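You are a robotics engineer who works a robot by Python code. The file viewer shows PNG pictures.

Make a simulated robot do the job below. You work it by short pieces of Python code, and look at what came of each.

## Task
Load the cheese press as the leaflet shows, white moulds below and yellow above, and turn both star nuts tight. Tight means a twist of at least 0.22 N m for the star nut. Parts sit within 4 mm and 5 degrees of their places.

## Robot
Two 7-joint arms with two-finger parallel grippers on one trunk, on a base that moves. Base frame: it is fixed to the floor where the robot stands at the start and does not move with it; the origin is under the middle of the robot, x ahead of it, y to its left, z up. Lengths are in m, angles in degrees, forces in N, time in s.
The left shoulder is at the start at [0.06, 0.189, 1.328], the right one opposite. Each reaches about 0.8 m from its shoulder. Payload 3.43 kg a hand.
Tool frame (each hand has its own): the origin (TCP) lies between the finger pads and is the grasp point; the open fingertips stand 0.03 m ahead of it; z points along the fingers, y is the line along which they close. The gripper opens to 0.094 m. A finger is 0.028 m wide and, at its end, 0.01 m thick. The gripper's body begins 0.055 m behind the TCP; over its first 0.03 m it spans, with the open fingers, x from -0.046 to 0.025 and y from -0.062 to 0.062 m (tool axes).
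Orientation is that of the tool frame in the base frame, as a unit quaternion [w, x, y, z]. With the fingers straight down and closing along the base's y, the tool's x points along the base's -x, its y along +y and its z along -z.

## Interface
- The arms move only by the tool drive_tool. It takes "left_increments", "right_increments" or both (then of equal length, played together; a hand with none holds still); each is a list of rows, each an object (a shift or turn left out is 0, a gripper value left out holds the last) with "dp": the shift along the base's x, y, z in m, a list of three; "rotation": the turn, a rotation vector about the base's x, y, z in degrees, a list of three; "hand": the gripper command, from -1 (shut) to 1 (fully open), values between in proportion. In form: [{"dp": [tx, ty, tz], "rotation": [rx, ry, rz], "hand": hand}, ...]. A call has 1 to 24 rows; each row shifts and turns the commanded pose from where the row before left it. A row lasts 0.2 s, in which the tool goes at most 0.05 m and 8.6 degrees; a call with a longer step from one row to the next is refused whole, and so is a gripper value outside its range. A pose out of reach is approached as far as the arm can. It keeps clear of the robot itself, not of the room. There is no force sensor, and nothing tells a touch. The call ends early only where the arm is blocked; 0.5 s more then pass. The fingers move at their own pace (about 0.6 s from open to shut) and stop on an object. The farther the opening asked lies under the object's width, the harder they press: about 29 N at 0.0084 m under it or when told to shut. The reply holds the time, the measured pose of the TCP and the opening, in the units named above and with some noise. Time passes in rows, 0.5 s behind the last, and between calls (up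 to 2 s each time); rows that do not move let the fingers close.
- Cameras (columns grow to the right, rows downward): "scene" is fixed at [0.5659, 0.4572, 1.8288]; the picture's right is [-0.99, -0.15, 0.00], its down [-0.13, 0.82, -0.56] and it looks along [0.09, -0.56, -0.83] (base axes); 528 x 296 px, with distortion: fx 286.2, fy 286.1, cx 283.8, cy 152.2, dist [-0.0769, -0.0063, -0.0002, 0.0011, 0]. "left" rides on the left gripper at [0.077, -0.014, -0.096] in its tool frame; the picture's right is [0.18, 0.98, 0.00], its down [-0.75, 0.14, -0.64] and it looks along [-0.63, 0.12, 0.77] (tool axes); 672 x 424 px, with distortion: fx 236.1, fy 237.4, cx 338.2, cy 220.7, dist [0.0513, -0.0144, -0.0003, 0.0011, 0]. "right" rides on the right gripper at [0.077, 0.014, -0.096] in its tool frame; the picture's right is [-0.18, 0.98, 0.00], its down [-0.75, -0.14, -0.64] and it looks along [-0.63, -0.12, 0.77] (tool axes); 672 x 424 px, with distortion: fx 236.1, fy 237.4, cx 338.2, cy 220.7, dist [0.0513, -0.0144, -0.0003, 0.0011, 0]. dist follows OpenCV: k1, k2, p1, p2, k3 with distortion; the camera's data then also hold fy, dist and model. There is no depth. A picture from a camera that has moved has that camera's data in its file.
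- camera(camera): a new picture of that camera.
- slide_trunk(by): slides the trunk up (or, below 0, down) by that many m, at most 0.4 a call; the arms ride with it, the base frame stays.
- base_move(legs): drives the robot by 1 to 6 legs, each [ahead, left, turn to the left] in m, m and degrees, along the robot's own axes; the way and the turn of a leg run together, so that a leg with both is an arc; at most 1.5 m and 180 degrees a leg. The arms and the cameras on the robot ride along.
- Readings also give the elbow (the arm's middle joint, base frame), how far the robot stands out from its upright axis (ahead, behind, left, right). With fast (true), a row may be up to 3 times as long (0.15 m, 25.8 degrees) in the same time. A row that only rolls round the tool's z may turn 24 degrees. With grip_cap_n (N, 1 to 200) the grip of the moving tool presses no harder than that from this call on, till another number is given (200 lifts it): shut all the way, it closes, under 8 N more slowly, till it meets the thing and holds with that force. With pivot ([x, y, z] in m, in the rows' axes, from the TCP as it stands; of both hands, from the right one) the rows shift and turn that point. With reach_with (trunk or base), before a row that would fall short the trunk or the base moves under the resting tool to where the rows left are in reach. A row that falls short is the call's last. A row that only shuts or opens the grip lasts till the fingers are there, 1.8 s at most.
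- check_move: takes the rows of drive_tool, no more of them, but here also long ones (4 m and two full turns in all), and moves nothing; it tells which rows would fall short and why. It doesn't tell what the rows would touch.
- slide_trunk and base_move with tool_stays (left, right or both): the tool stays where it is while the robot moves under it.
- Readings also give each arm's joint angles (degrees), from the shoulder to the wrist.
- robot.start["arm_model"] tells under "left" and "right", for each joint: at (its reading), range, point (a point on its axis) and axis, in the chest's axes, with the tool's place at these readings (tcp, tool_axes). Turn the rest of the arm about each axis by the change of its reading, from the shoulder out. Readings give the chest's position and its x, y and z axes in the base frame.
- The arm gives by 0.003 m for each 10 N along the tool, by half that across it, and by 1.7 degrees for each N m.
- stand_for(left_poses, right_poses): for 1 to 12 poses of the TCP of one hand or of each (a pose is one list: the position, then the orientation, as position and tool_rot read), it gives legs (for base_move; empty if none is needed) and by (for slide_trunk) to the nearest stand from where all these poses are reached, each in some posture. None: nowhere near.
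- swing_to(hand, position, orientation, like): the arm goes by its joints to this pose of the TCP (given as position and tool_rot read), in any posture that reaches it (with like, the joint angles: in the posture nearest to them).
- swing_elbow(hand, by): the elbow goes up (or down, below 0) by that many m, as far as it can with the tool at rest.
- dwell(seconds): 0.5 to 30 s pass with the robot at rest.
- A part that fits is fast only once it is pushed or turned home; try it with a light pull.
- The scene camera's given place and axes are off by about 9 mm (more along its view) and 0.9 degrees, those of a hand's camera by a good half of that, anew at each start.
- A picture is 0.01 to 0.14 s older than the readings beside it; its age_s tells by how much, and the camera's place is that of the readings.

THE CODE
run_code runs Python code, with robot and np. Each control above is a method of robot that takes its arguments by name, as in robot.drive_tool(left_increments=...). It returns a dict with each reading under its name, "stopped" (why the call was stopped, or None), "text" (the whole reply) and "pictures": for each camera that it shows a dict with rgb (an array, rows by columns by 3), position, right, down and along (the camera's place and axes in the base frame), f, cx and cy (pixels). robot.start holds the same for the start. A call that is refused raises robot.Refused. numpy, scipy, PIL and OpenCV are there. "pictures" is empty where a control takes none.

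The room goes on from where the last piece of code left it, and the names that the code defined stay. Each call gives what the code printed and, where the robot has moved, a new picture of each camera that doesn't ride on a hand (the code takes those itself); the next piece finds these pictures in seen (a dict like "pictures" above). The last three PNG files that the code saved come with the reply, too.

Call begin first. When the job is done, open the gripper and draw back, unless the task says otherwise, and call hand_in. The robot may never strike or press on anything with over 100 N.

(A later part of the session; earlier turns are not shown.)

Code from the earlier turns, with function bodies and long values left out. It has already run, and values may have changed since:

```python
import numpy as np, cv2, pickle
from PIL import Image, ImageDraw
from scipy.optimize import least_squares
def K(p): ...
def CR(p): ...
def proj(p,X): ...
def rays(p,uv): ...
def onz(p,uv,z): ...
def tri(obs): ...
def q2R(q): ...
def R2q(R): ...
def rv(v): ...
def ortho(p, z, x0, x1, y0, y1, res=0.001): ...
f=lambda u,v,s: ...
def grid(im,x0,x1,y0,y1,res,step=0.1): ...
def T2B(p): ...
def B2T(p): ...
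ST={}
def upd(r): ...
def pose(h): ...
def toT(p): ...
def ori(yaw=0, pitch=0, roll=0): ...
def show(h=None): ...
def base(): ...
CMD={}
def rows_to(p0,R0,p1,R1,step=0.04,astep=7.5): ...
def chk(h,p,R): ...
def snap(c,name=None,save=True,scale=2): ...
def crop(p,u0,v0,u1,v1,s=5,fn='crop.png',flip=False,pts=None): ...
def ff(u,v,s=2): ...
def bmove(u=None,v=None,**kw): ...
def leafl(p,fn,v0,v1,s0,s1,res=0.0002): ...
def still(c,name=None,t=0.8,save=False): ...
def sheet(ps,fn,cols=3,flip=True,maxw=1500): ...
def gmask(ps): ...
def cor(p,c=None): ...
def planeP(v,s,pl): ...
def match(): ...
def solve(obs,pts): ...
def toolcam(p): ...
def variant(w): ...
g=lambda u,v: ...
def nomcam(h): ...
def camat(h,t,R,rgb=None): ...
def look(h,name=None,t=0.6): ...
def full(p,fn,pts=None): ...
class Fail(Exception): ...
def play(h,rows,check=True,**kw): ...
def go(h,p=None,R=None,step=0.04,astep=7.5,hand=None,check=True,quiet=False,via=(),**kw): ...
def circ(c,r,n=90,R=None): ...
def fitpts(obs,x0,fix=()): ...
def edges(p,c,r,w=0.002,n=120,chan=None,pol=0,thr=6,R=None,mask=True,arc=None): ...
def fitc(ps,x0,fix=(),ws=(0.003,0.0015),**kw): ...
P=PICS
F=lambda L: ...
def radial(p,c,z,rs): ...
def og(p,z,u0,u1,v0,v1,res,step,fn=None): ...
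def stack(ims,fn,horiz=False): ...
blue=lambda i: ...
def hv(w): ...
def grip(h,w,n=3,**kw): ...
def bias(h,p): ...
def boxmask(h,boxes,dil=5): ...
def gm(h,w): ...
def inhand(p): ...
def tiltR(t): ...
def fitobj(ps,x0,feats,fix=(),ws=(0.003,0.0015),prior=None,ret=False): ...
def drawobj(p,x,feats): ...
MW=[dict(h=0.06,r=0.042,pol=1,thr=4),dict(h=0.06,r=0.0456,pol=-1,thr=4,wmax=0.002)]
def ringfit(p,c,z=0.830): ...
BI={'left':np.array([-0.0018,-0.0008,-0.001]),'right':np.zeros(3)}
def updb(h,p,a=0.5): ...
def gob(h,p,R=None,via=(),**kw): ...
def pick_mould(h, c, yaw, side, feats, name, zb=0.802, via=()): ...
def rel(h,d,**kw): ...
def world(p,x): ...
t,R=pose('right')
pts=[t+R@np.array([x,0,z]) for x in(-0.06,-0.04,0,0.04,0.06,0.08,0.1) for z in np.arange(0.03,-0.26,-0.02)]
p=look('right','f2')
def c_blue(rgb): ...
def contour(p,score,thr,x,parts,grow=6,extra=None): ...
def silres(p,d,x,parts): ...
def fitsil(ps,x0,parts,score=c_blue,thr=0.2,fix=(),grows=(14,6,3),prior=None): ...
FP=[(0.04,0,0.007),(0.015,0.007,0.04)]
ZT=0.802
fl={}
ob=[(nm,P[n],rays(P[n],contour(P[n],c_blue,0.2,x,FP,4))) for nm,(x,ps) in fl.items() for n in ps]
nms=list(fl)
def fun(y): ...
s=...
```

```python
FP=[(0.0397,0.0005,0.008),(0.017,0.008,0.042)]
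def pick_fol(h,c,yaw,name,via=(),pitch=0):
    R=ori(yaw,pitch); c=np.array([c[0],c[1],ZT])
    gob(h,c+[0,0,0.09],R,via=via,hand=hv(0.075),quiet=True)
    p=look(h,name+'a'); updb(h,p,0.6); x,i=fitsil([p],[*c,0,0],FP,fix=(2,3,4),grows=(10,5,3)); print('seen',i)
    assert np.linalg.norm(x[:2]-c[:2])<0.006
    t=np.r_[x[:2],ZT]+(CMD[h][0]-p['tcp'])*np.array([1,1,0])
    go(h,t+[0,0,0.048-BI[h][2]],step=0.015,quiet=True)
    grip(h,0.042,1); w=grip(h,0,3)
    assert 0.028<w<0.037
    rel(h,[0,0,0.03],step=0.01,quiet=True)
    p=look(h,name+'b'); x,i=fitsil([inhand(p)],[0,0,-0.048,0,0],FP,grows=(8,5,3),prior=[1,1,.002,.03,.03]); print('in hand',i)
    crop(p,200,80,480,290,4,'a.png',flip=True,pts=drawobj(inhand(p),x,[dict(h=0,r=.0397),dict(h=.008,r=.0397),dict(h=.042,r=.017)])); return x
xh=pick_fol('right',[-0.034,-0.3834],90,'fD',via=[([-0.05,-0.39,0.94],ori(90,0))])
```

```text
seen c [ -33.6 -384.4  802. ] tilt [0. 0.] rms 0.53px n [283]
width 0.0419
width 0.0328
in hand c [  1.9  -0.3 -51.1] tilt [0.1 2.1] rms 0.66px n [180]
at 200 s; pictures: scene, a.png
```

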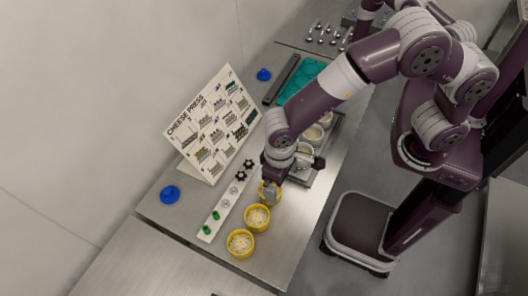

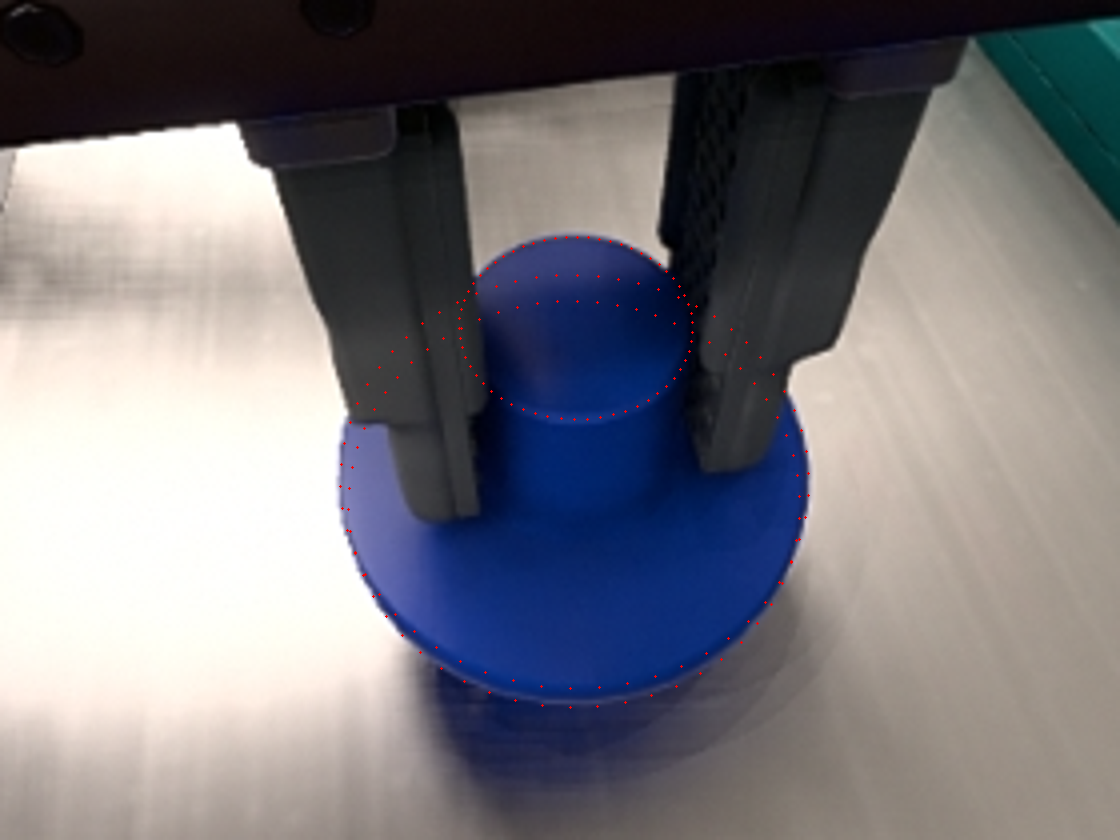

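```python
def fol_inhand(p,z=-0.0485): return fitsil([inhand(p)],[0,0,z,0,0],FP,grows=(8,5,3),fix=(2,3,4))
print(fol_inhand(P['fDb'])[1])
_edges=edges
def fit_rim(p,c,zb,feats,ws=(0.003,0.002,0.0015)):
    # leave out what the held follower covers
    global gm
    g0=gm; bm=cv2.dilate((c_blue(p['rgb'])>0.12).astype(np.uint8),np.ones((5,5)))
    gm=lambda h,w: g0(h,w)|bm
    try: return fitobj([p],[c[0],c[1],zb,0,0],feats,fix=(2,3,4),ws=ws,ret=True)
    finally: gm=g0
def hover_fol(h,c,zb,feats,name,via):
    gob(h,[c[0],c[1],zb+0.06+0.048+0.022],via=via,step=0.03,quiet=True)
    p=look(h,name); updb(h,p,0.6); xf,i=fol_inhand(p); wf=world(p,xf); print('follower',i,wf)
    x,i,obs=fit_rim(p,c,zb,feats); print('mould',i); d=x[:2]-wf[:2]; print('shift mm',d*1000)
    crop(p,200,60,480,290,4,'a.png',flip=True,pts=np.vstack([o[2] for o in obs])); return d,wf
d,wf=hover_fol('right',[-0.0025,0.1118],0.8305,MW,'fDc',via=[([-0.05,-0.38,0.99],None),([-0.11,-0.3,0.99],None),([-0.11,-0.05,0.99],None),([-0.0025,0.06,0.99],None),([-0.0025,0.1118,0.99],None)])
```

```text
c [  0.9   0.5 -48.5] tilt [0. 0.] rms 0.99px n [179]
follower c [  1.9  -0.1 -48.5] tilt [0. 0.] rms 0.65px n [237] [-0.0003  0.1111  0.9123]
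mould c [ -2.2 112.2 830.5] tilt [0. 0.] rms 0.92px n [37, 39]
shift mm [-1.9093  1.1275]
at 207 s; pictures: scene, a.png
```

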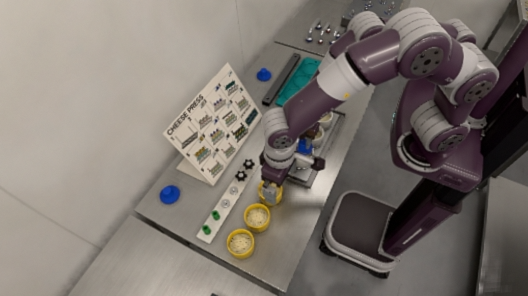

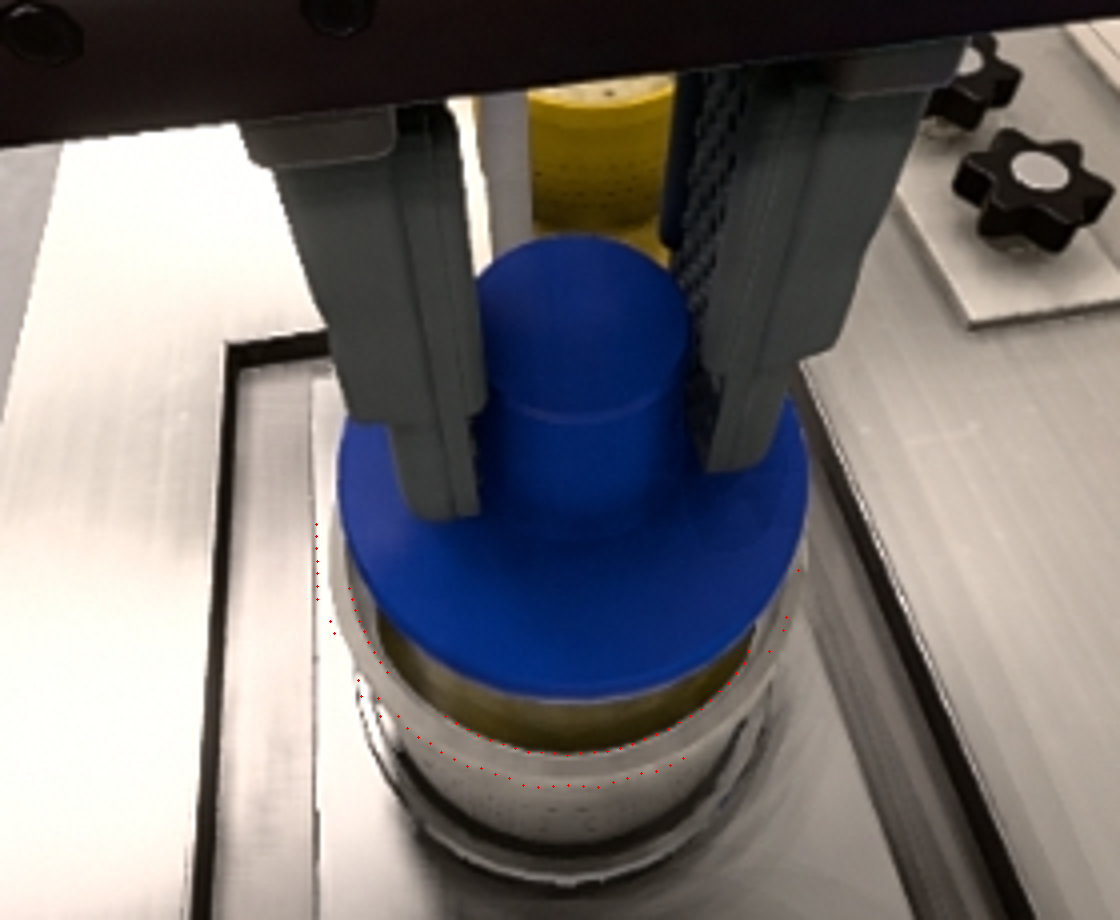

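```python
MI=[dict(h=0.06,r=0.042,pol=1,thr=4)]
p=P['fDc']; x,i,obs=fit_rim(p,[-0.0025,0.1118],0.8305,MI); print(i)
xf,i=fol_inhand(p); print(world(p,xf))
x2,i=fitsil([p],[0,0.111,0.912,0,0],FP,grows=(8,5,3),fix=(3,4)); print(i)
crop(p,250,80,430,240,7,'a.png',flip=True,pts=np.vstack([drawobj(p,x,MW),drawobj(p,x2,[dict(h=0,r=.0397),dict(h=.042,r=.017)])]))
```

```text
c [ -1.1 112.6 830.5] tilt [0. 0.] rms 0.53px n [42]
[-0.0003  0.1111  0.9123]
c [ -0.1 111.4 910.9] tilt [0. 0.] rms 0.48px n [238]
at 207 s; pictures: a.png
```

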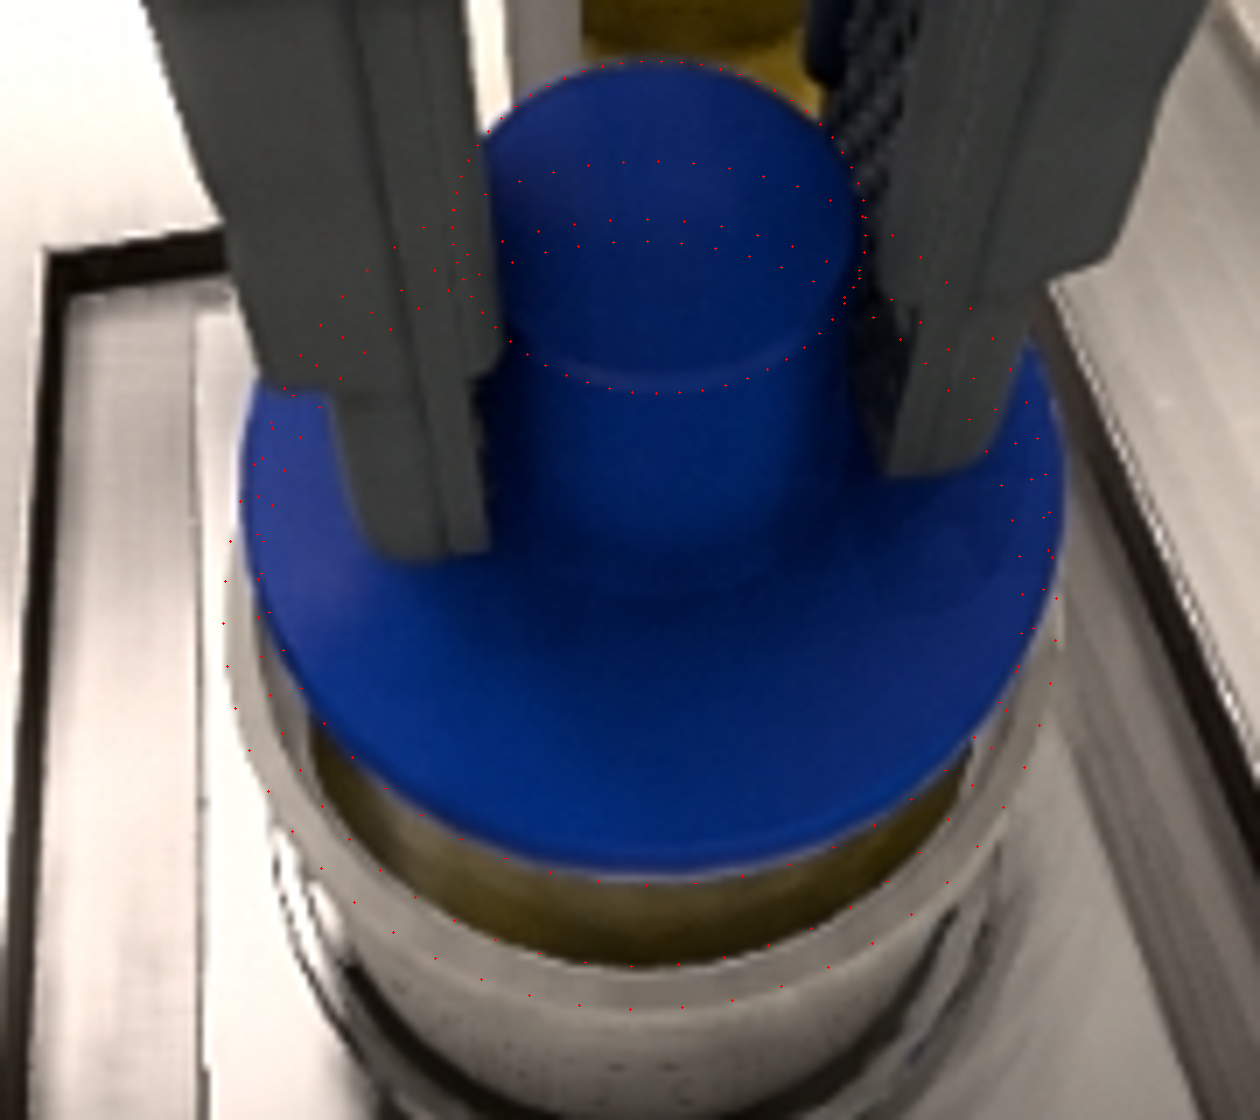

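```python
def dz(h):
    b=pose(h)[0]-CMD[h][0]-BI[h]; print('   rel. err mm',np.round(b*1000,1),'z',round(pose(h)[0][2],4)); return b[2]
rel('right',[-0.0005,0.0012,0],quiet=True); rel('right',[0,0,-0.032],step=0.008,quiet=True); dz('right')
p=look('right','fDd')
rel('right',[0,0,-0.017],step=0.005,quiet=True); dz('right')
p2=look('right','fDe'); print(bias('right',p2),p2['tcp'])
stack([crop(q,240,80,440,250,4,None,flip=True) for q in(p,p2)],'a.png',True)
```

```text
rel. err mm [-0.   0.4  0.6] z 0.9293
   rel. err mm [0.  1.3 3.5] z 0.9152
(array([0.0001, 0.0003, 0.0027]), array([ 0.0537, -0.0266, -0.0428])) [-0.002   0.1126  0.9144]
at 211 s; pictures: scene, a.png
```

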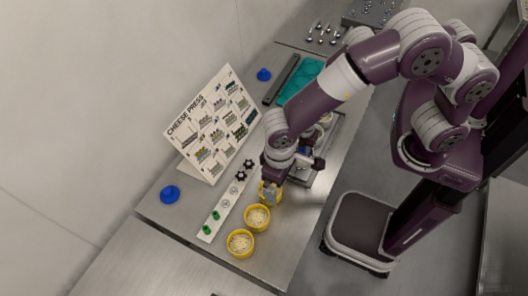

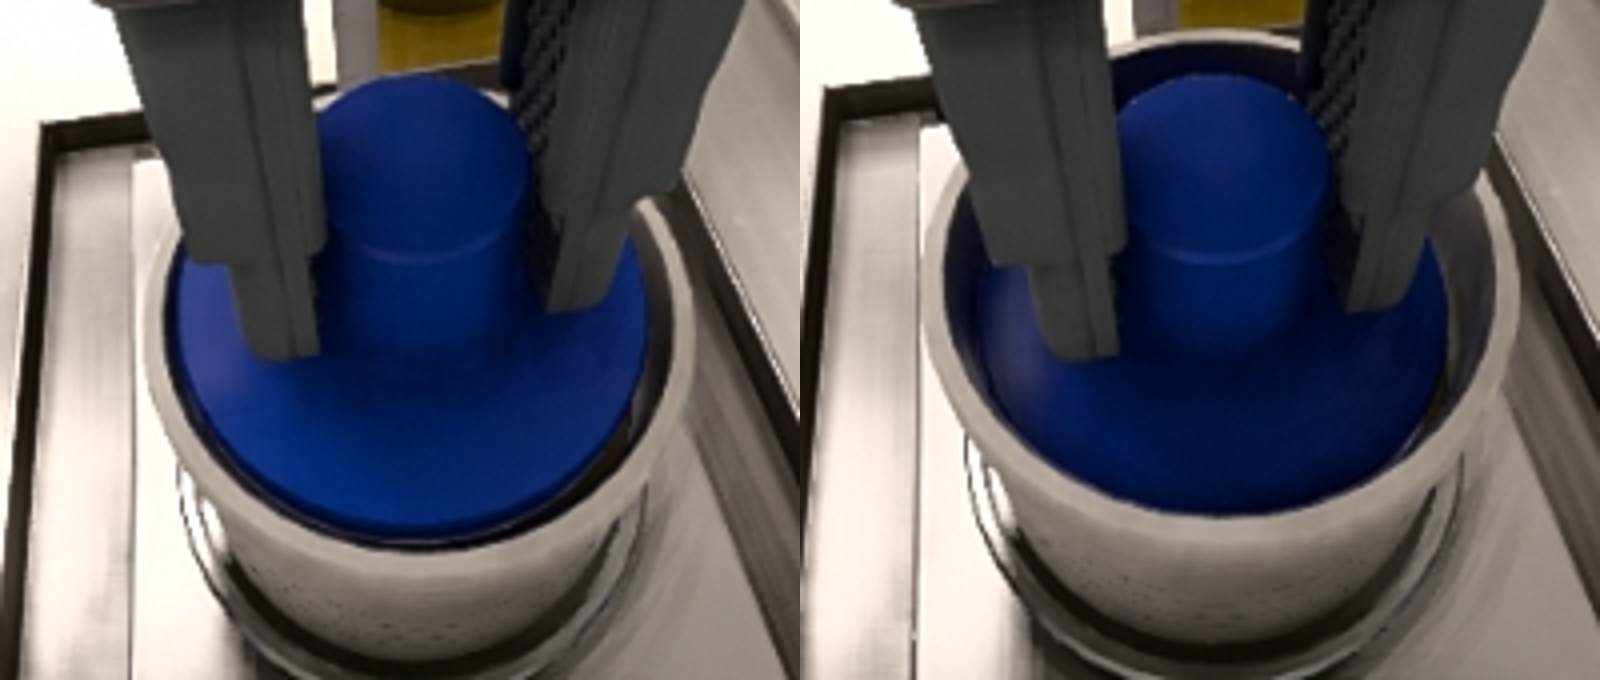

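```python
rel('right',[0,0,0.002],quiet=True)
grip('right',0.044,2); rel('right',[0,0,0.065],step=0.02,quiet=True)
p=look('right','fDf'); crop(p,240,60,440,250,4,'b.png',flip=True)
go('right',[-0.11,-0.40,0.98],ori(-90,0),via=[([-0.0025,0.04,0.99],None),([-0.11,-0.02,0.99],ori(60,0)),([-0.11,-0.33,0.99],ori(20,0))],quiet=True)
xh=pick_fol('right',[-0.0925,-0.4961],-90,'fE')
```

```text
width 0.0436
seen c [ -91.8 -496.4  802. ] tilt [0. 0.] rms 0.46px n [291]
width 0.0416
width 0.0325
in hand c [  0.1   0.1 -47.7] tilt [-0.1 -0.6] rms 0.63px n [170]
at 229 s; pictures: scene, b.png, a.png
```

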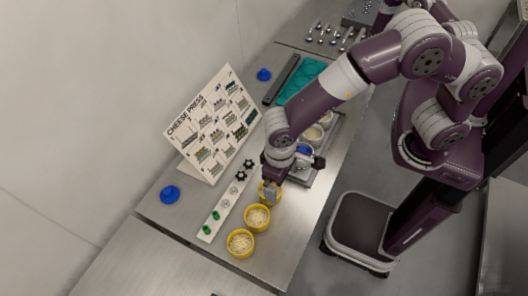

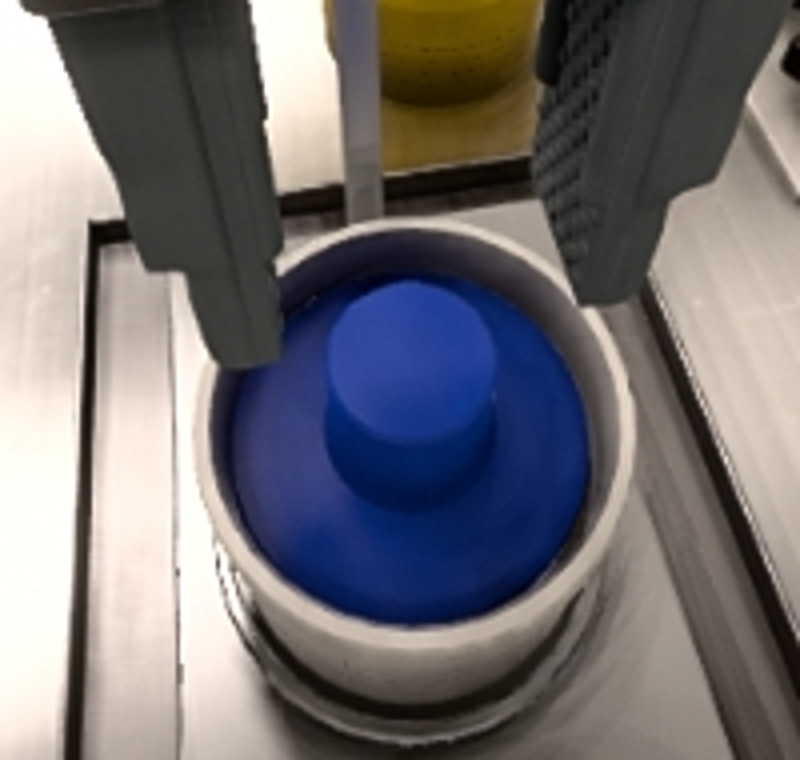

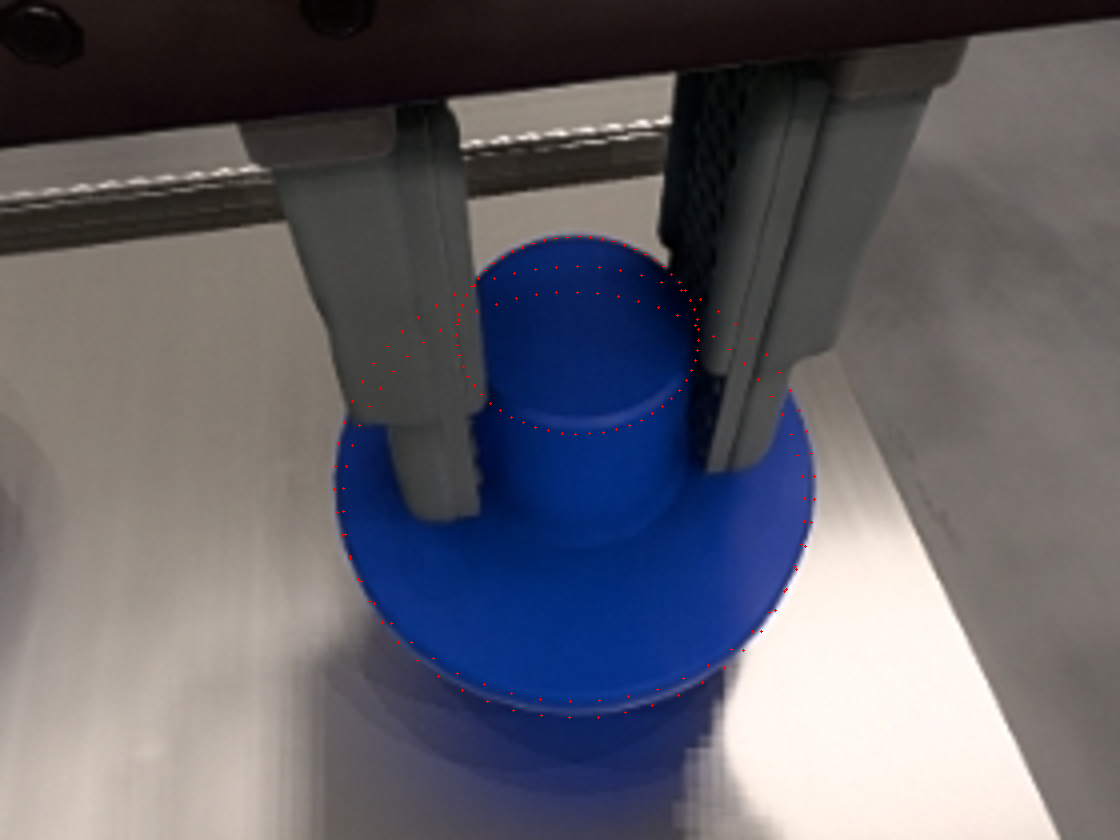

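```python
d,wf=hover_fol('right',[-0.0026,-0.1085],0.8305,MI,'fEc',via=[([-0.11,-0.48,0.99],None),([-0.11,-0.09,0.99],None),([-0.0025,-0.09,0.99],None),([-0.0025,-0.1085,0.99],None)])
```

```text
follower c [  0.5  -0.2 -48.5] tilt [0. 0.] rms 0.52px n [243] [-0.001  -0.1105  0.9114]
mould c [  -1.  -109.5  830.5] tilt [0. 0.] rms 0.59px n [47]
shift mm [0.0451 0.9502]
at 235 s; pictures: scene, a.png
```

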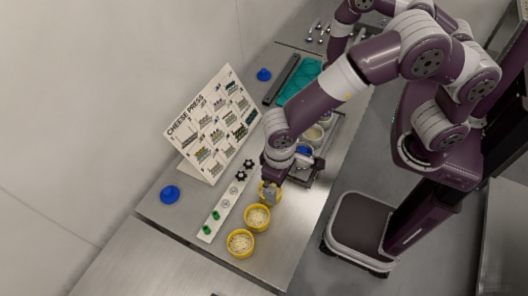

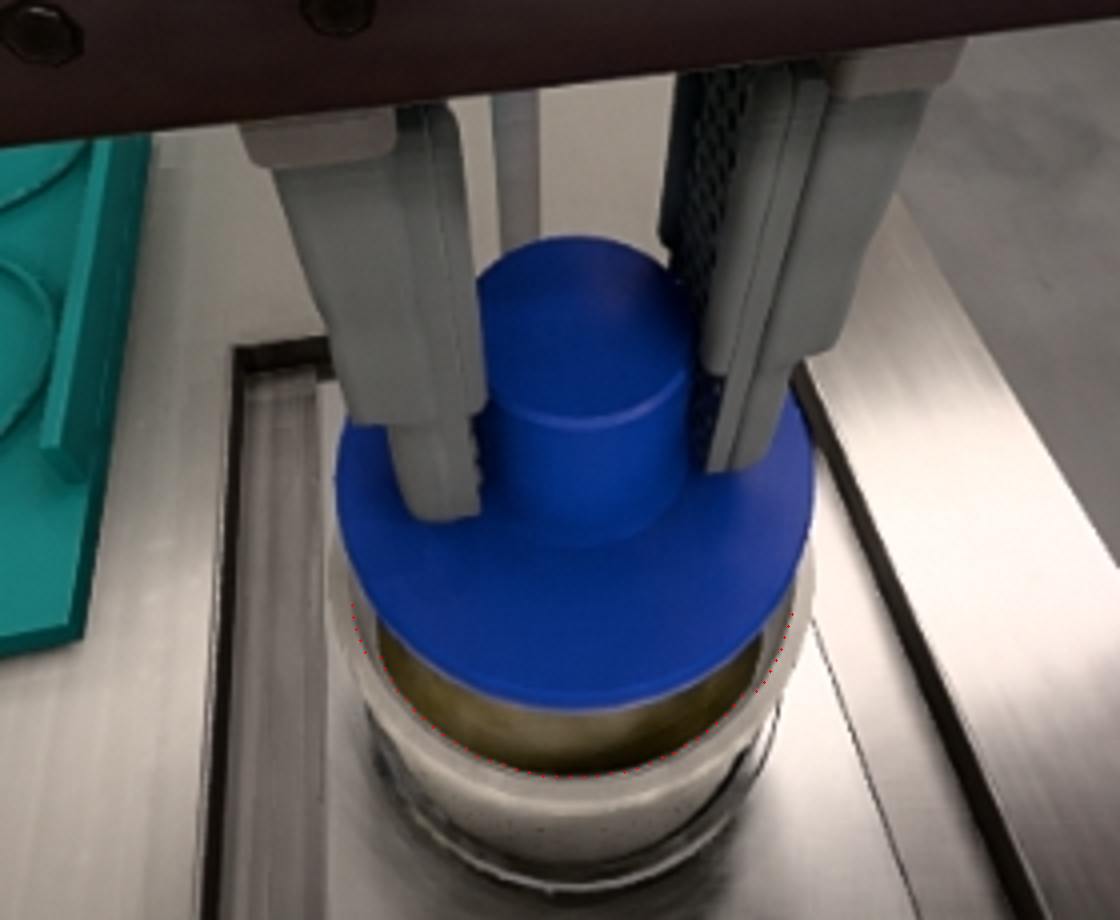

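```python
def drop_fol(h,d,wf,zb,name):
    assert np.linalg.norm(d)<0.004
    rel(h,[d[0],d[1],0],quiet=True); D=wf[2]-(zb+0.0335)
    rel(h,[0,0,-0.028],step=0.008,quiet=True); e=dz(h)
    if e>0.0035: raise Fail('rim contact')
    rel(h,[0,0,-(D-0.028)],step=0.005,quiet=True); e=dz(h)
    if e>0.005: raise Fail('early contact')
    grip(h,0.044,2); rel(h,[0,0,0.07],step=0.02,quiet=True)
    p=look(h,name); crop(p,240,60,440,250,4,'b.png',flip=True)
drop_fol('right',d,wf,0.8305,'fEd')
go('right',[-0.11,-0.36,0.98],ori(0,0),via=[([-0.0025,-0.09,0.99],None),([-0.11,-0.09,0.99],None)],quiet=True)
xh=pick_fol('right',[0.0577,-0.5154],0,'fC',via=[([0.05,-0.50,0.96],None)])
```

```text
rel. err mm [-1.   0.5  0.5] z 0.9326
   rel. err mm [-1.9  1.5  0.5] z 0.9132
width 0.0436
seen c [  57.1 -515.2  802. ] tilt [0. 0.] rms 0.31px n [281]
width 0.0414
width 0.0327
in hand c [  1.7   0.1 -49. ] tilt [-0.2 -0.9] rms 0.72px n [195]
at 253 s; pictures: scene, b.png, a.png
```

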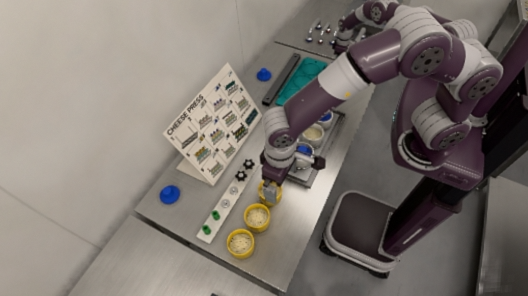

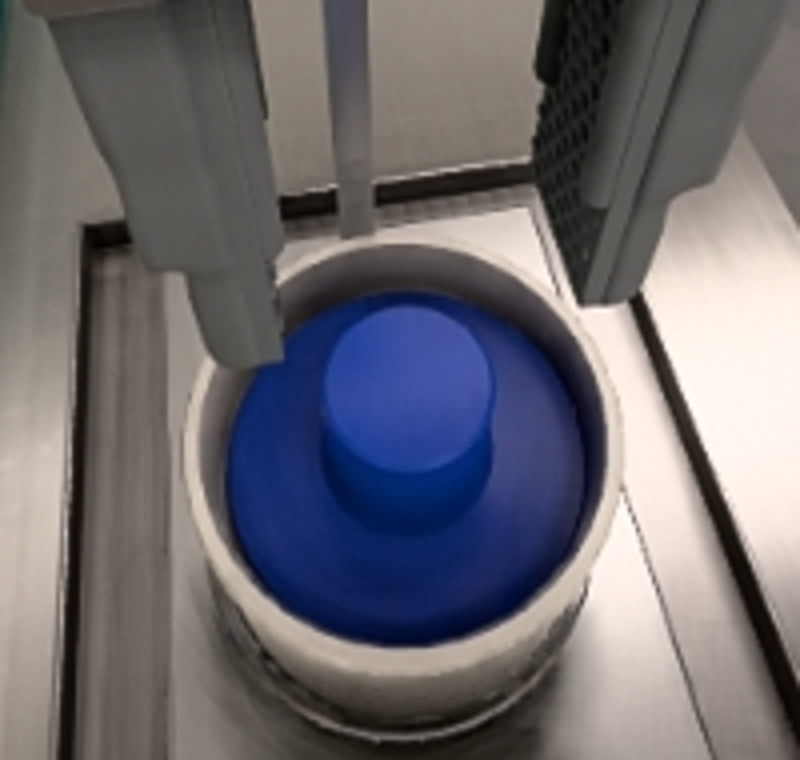

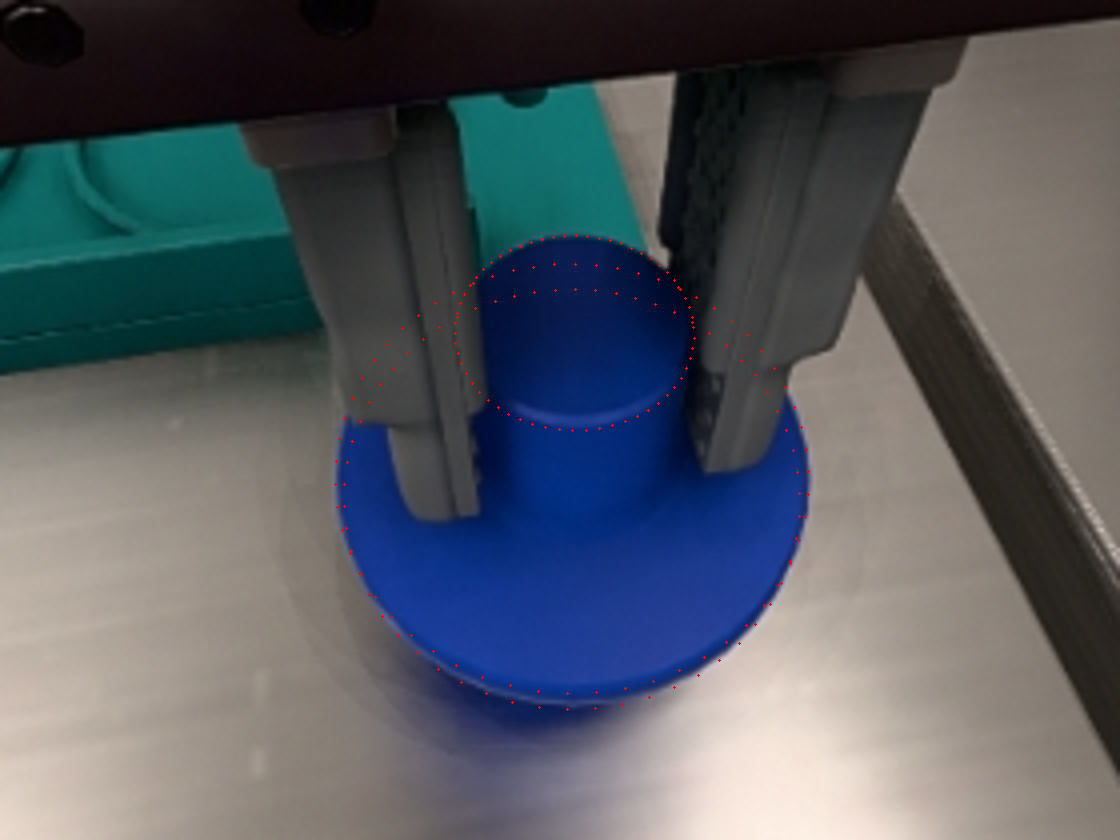

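```python
d,wf=hover_fol('right',[-0.0026,0.0007],0.8305,MI,'fCc',via=[([0.05,-0.5,0.95],None),([-0.11,-0.33,0.99],None),([-0.11,-0.02,0.99],None),([-0.0025,0.0,0.99],None)])
assert np.linalg.norm(d)<0.003
drop_fol('right',d,wf,0.8305,'fCd')
go('right',[-0.01,0.0,1.02],hand=1,quiet=True); p=look('right','fall'); full(p,'c.png')
```

```text
Traceback (most recent call last):
  File "code49", line 14, in hover_fol
    p=look(h,name); updb(h,p,0.6); xf,i=fol_inhand(p); wf=world(p,xf); print('follower',i,wf)
                                        ~~~~~~~~~~^^^
  File "code49", line 2, in fol_inhand
    def fol_inhand(p,z=-0.0485): return fitsil([inhand(p)],[0,0,z,0,0],FP,grows=(8,5,3),fix=(2,3,4))
                                        ~~~~~~^^^^^^^^^^^^^^^^^^^^^^^^^^^^^^^^^^^^^^^^^^^^^^^^^^^^^^
  File "code47", line 35, in fitsil
    s=least_squares(fun,x[free],x_scale=np.array([.001]*3+[.02]*2)[free],loss='cauchy',f_scale=max(0.5,g/6)); x[free]=s.x
  File "code47", line 34, in fun
    return np.concatenate(r)
           ~~~~~~~~~~~~~~^^^
ValueError: need at least one array to concatenate
at 260 s; pictures: scene
```

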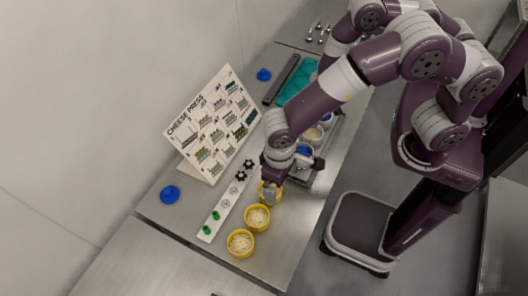

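```python
show(); full(P['fCc'],'a.png'); print(CMD['right'][0]); Image.fromarray(seen['scene']['rgb']).resize((528*3,296*3),Image.LANCZOS).save('b.png')
```

```text
left [-0.0523  0.4191  1.1974] yaw/pitch/roll [-0.4 -0.1 -0.2] w 0.0937 j [ 37   6  46  81   0  47 -38] t 260.4
right [-0.0018  0.0045  0.9621] yaw/pitch/roll [ 0.1 -0.1 -0.2] w 0.0001 j [-28  62  10  93  -1  14  29] t 260.4
[-0.0027  0.0017  0.9611]
at 260 s; pictures: a.png, b.png
```

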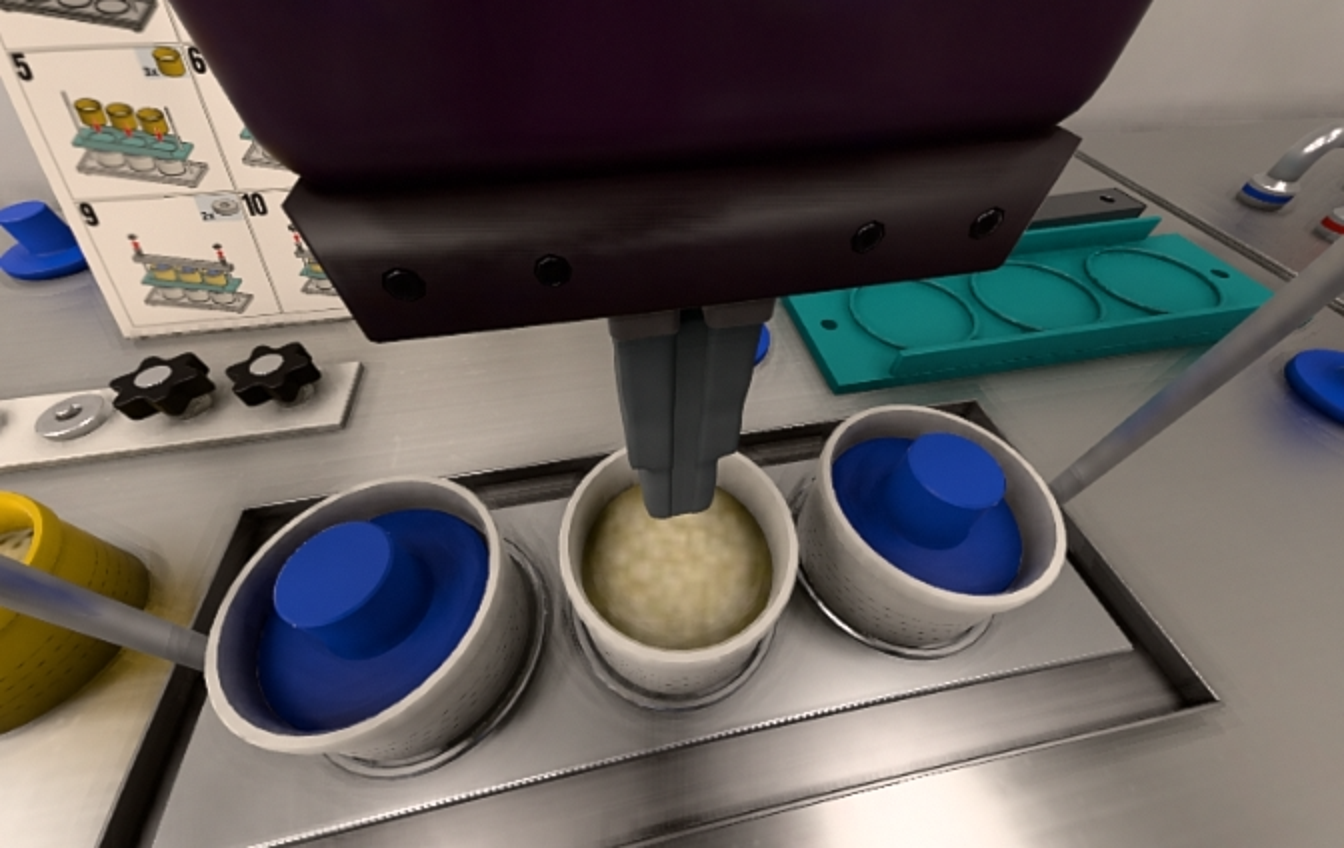

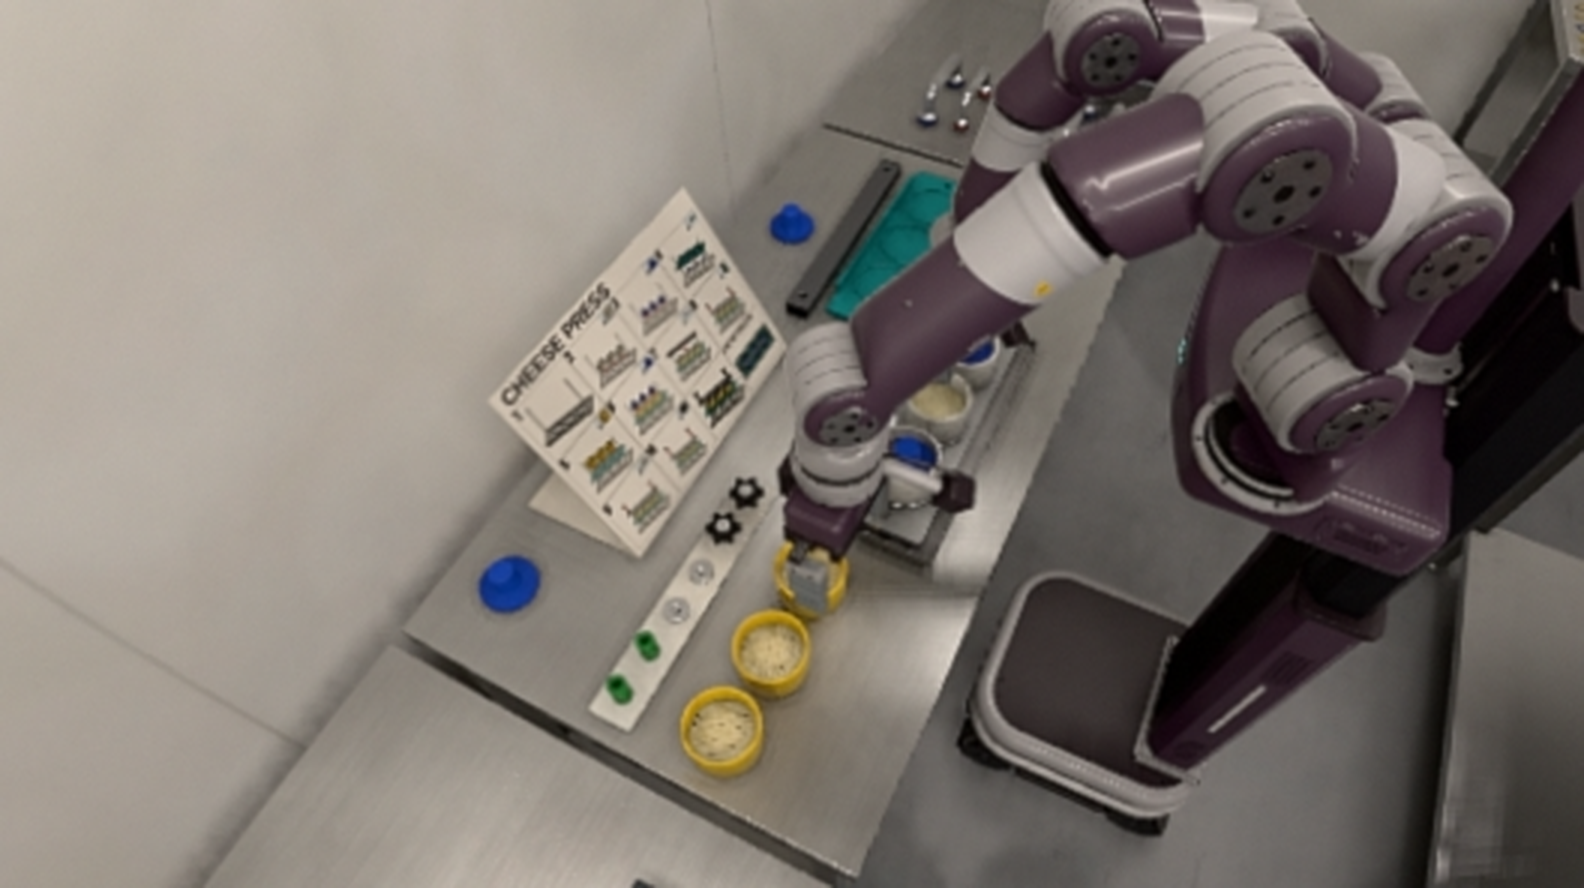

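```python
go('right',[-0.04,-0.42,0.99],ori(0,-5),via=[([-0.0025,0,1.0],None),([-0.11,-0.02,1.0],None),([-0.11,-0.35,1.0],None)],hand=1,quiet=True)
p=look('right','lost'); full(p,'a.png')
```

```text
at 265 s; pictures: scene, a.png
```

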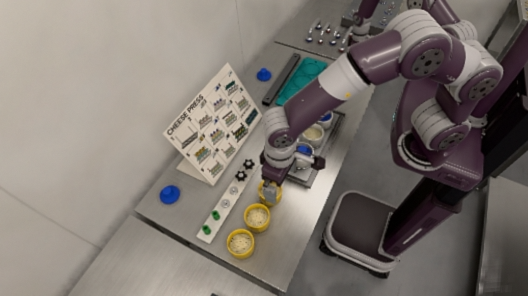

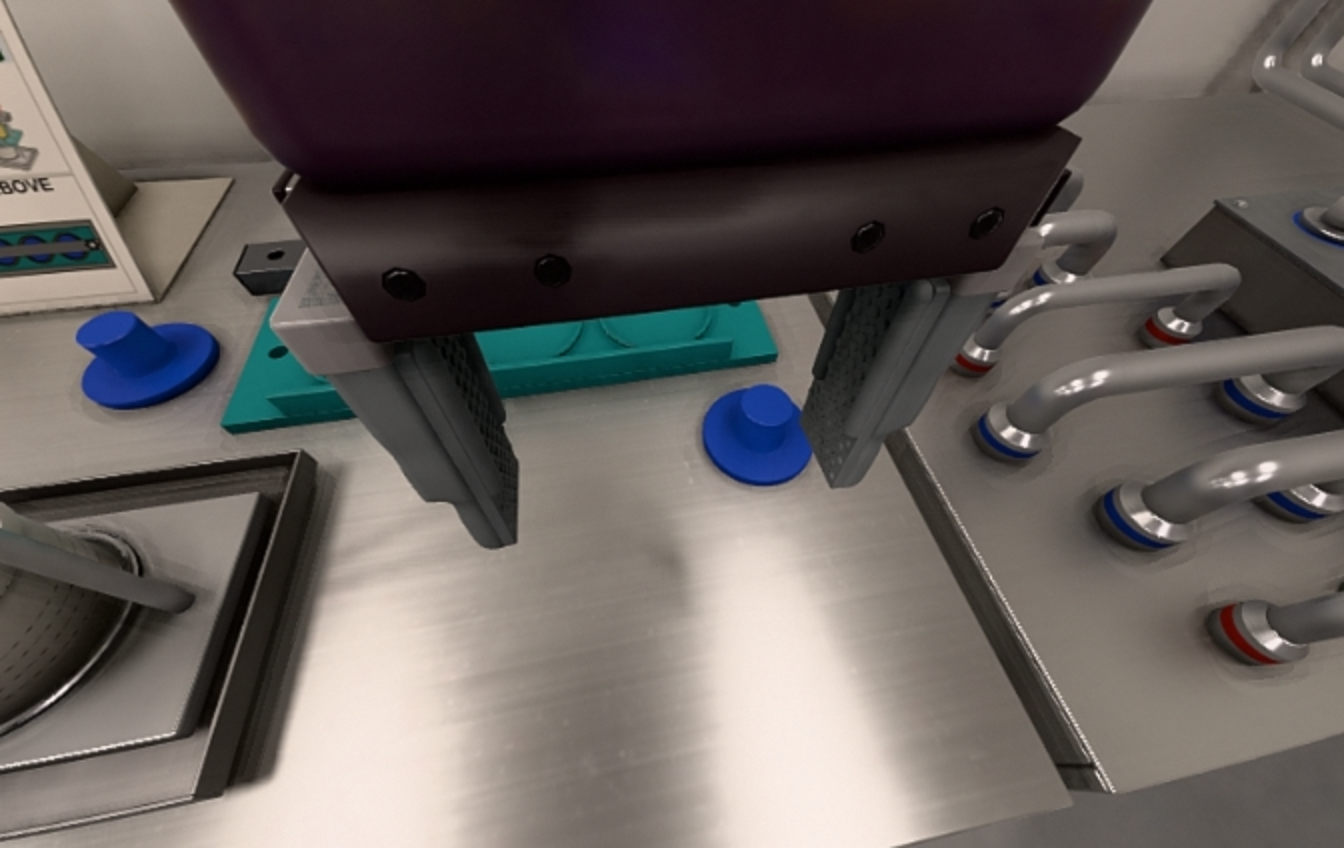

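```python
x,i=fitsil([p],[*onz(p,ff(757,438),0.808)[:2],ZT,0,0],FP,fix=(2,3,4)); print(i)
FZ=0.043
def pick_fol(h,c,yaw,name,via=(),pitch=0):
    R=ori(yaw,pitch); c=np.array([c[0],c[1],ZT])
    gob(h,c+[0,0,0.09],R,via=via,hand=hv(0.075),quiet=True)
    p=look(h,name+'a'); updb(h,p,0.6); x,i=fitsil([p],[*c,0,0],FP,fix=(2,3,4),grows=(10,5,3)); print('seen',i)
    assert np.linalg.norm(x[:2]-c[:2])<0.006
    t=np.r_[x[:2],ZT]+(CMD[h][0]-p['tcp'])*np.array([1,1,0])
    go(h,t+[0,0,FZ-BI[h][2]],step=0.015,quiet=True)
    grip(h,0.042,1); w=grip(h,0,3)
    assert 0.028<w<0.037
    rel(h,[0,0,0.015],step=0.005,quiet=True)
    p=look(h,name+'b'); x,i=fitsil([inhand(p)],[0,0,-FZ,0,0],FP,grows=(8,5,3),prior=[1,1,.002,.03,.03]); print('in hand',i,p['w'])
    p2=look(h,name+'b2',t=2); x,i=fitsil([inhand(p2)],[0,0,-FZ,0,0],FP,grows=(8,5,3),prior=[1,1,.002,.03,.03]); print('in hand',i,p2['w'])
    stack([crop(q,240,80,440,270,4,None,flip=True) for q in(p,p2)],'a.png',True); return x
xh=pick_fol('right',x[:2],0,'fC2'); show('right'); print(ST['text'])
```

```text
c [  56.8 -507.3  802. ] tilt [0. 0.] rms 0.19px n [122]
seen c [  56.7 -506.4  802. ] tilt [0. 0.] rms 0.23px n [291]
width 0.042
width 0.0331
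in hand c [  1.3   0.5 -43.6] tilt [ 0.5 -0.6] rms 0.85px n [218] 0.0331
in hand c [  1.2   0.5 -43.6] tilt [ 0.7 -0.4] rms 0.85px n [220] 0.0331
right [ 0.054  -0.5055  0.8605] yaw/pitch/roll [ 0.2 -0.2 -0.4] w 0.0331 j [ 38 108 -16  46   0  42 -37] t 273.9
time_s: 273.9
left_position: [0.6267, 0.1173, 1.1982]
left_tool_rot: [-0.001, 0.153, 0.988, -0.001]
left_gripper_width: 0.0937
left_joint angles: [36.7, 6.0, 45.1, 81.9, 0.3, 46.9, -37.7]
left_elbow: [0.4187, 0.046, 1.5619]
right_position: [0.4551, -0.7949, 0.8605]
right_tool_rot: [-0.002, 0.148, 0.989, -0.003]
right_gripper_width: 0.0331
right_joint angles: [37.7, 108.2, -16.5, 45.7, -0.4, 42.2, -37.2]
right_elbow: [0.3357, -0.6201, 1.238]
trunk travel left (down, up): [-0.905, 0.085]
robot x, y, heading: [0.1517, -0.1755, -16.8]
stands out: [0.525, 0.252, 0.479, 0.559]
chest position: [0.1543, -0.1742, 1.3315]
chest axes: [[0.9571, -0.2898, -0.0017], [0.2898, 0.9571, 0.0005], [0.0015, -0.001, 1.0]]
at 274 s; pictures: scene, a.png
```

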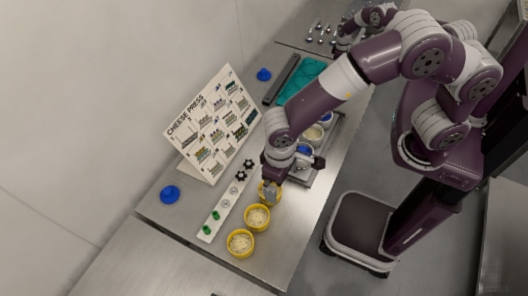

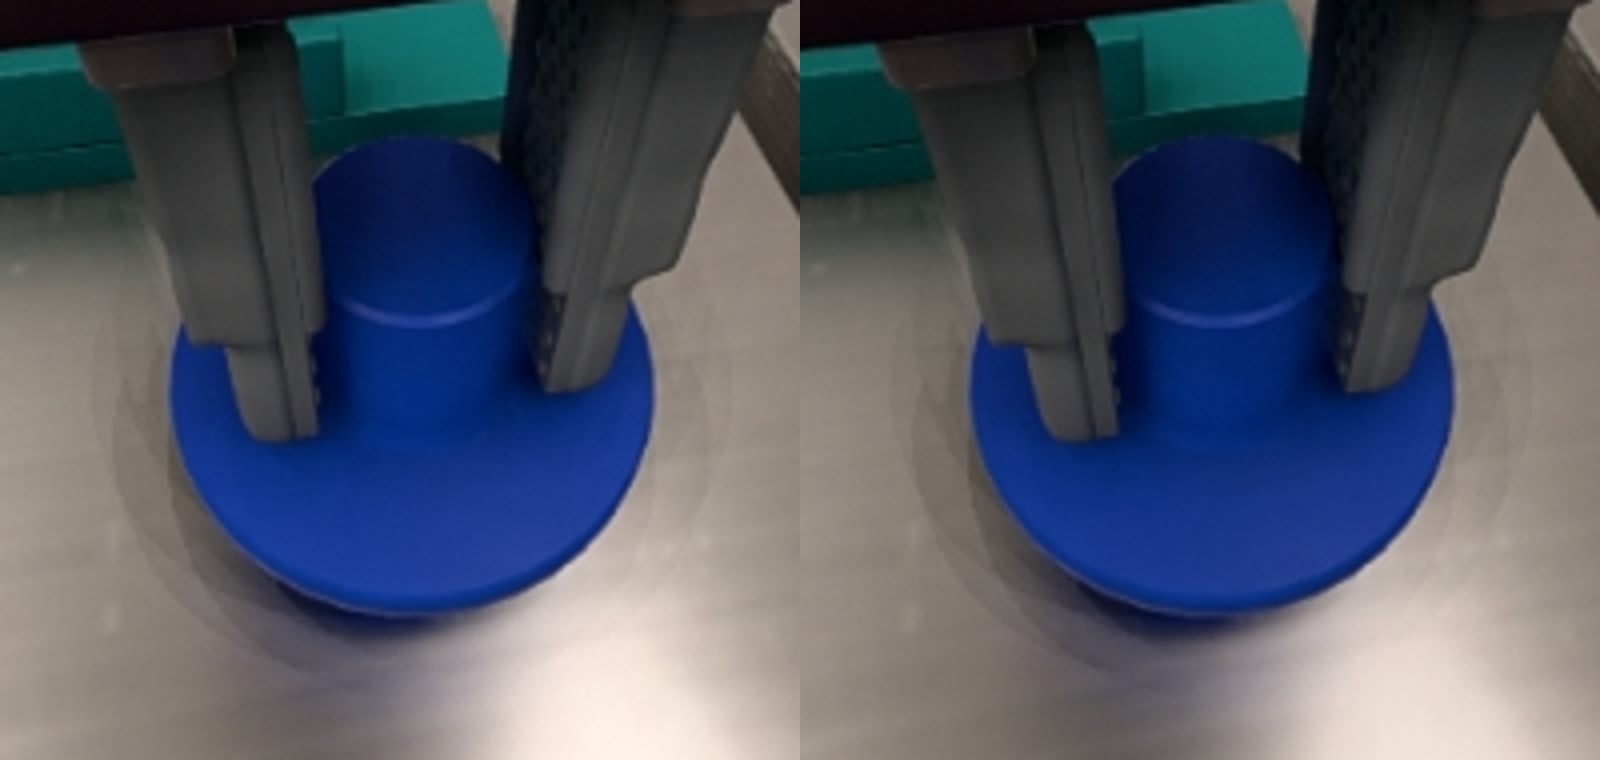

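```python
def carry(h,wps,w0,step=0.02,tol=0.003):
    for q,R in wps:
        gob(h,q,R,step=step,quiet=True); w=ST[h+'_gripper_width']
        if abs(w-w0)>tol: raise Fail('lost it? width %.4f at %s'%(w,q))
    print('carried, width',w)
def fol_inhand(p,z=None): return fitsil([inhand(p)],[0,0,-FZ,0,0],FP,grows=(8,5,3),fix=(3,4),prior=[1,1,.001,1,1])
def hover_fol(h,c,zb,feats,name,via):
    carry(h,via+[([c[0],c[1],zb+0.06+FZ+0.022],None)],0.033)
    p=look(h,name); updb(h,p,0.6); xf,i=fol_inhand(p); wf=world(p,xf); print('follower',i,wf)
    x,i,obs=fit_rim(p,c,zb,feats); print('mould',i); d=x[:2]-wf[:2]; print('shift mm',d*1000)
    crop(p,200,60,480,290,4,'a.png',flip=True,pts=np.vstack([o[2] for o in obs])); return d,wf
d,wf=hover_fol('right',[-0.0026,0.0007],0.8305,MI,'fCc',via=[([0.04,-0.49,0.89],None),([-0.09,-0.33,0.89],None),([-0.10,-0.28,0.98],None),([-0.10,-0.02,0.98],None),([-0.0025,0.0,0.98],None)])
```

```text
carried, width 0.0331
follower c [  1.7   0.  -44.9] tilt [0. 0.] rms 0.58px n [243] [-0.002  -0.      0.9106]
mould c [ -0.8   0.9 830.5] tilt [0. 0.] rms 0.61px n [42]
shift mm [1.1754 0.9389]
at 286 s; pictures: scene, a.png
```

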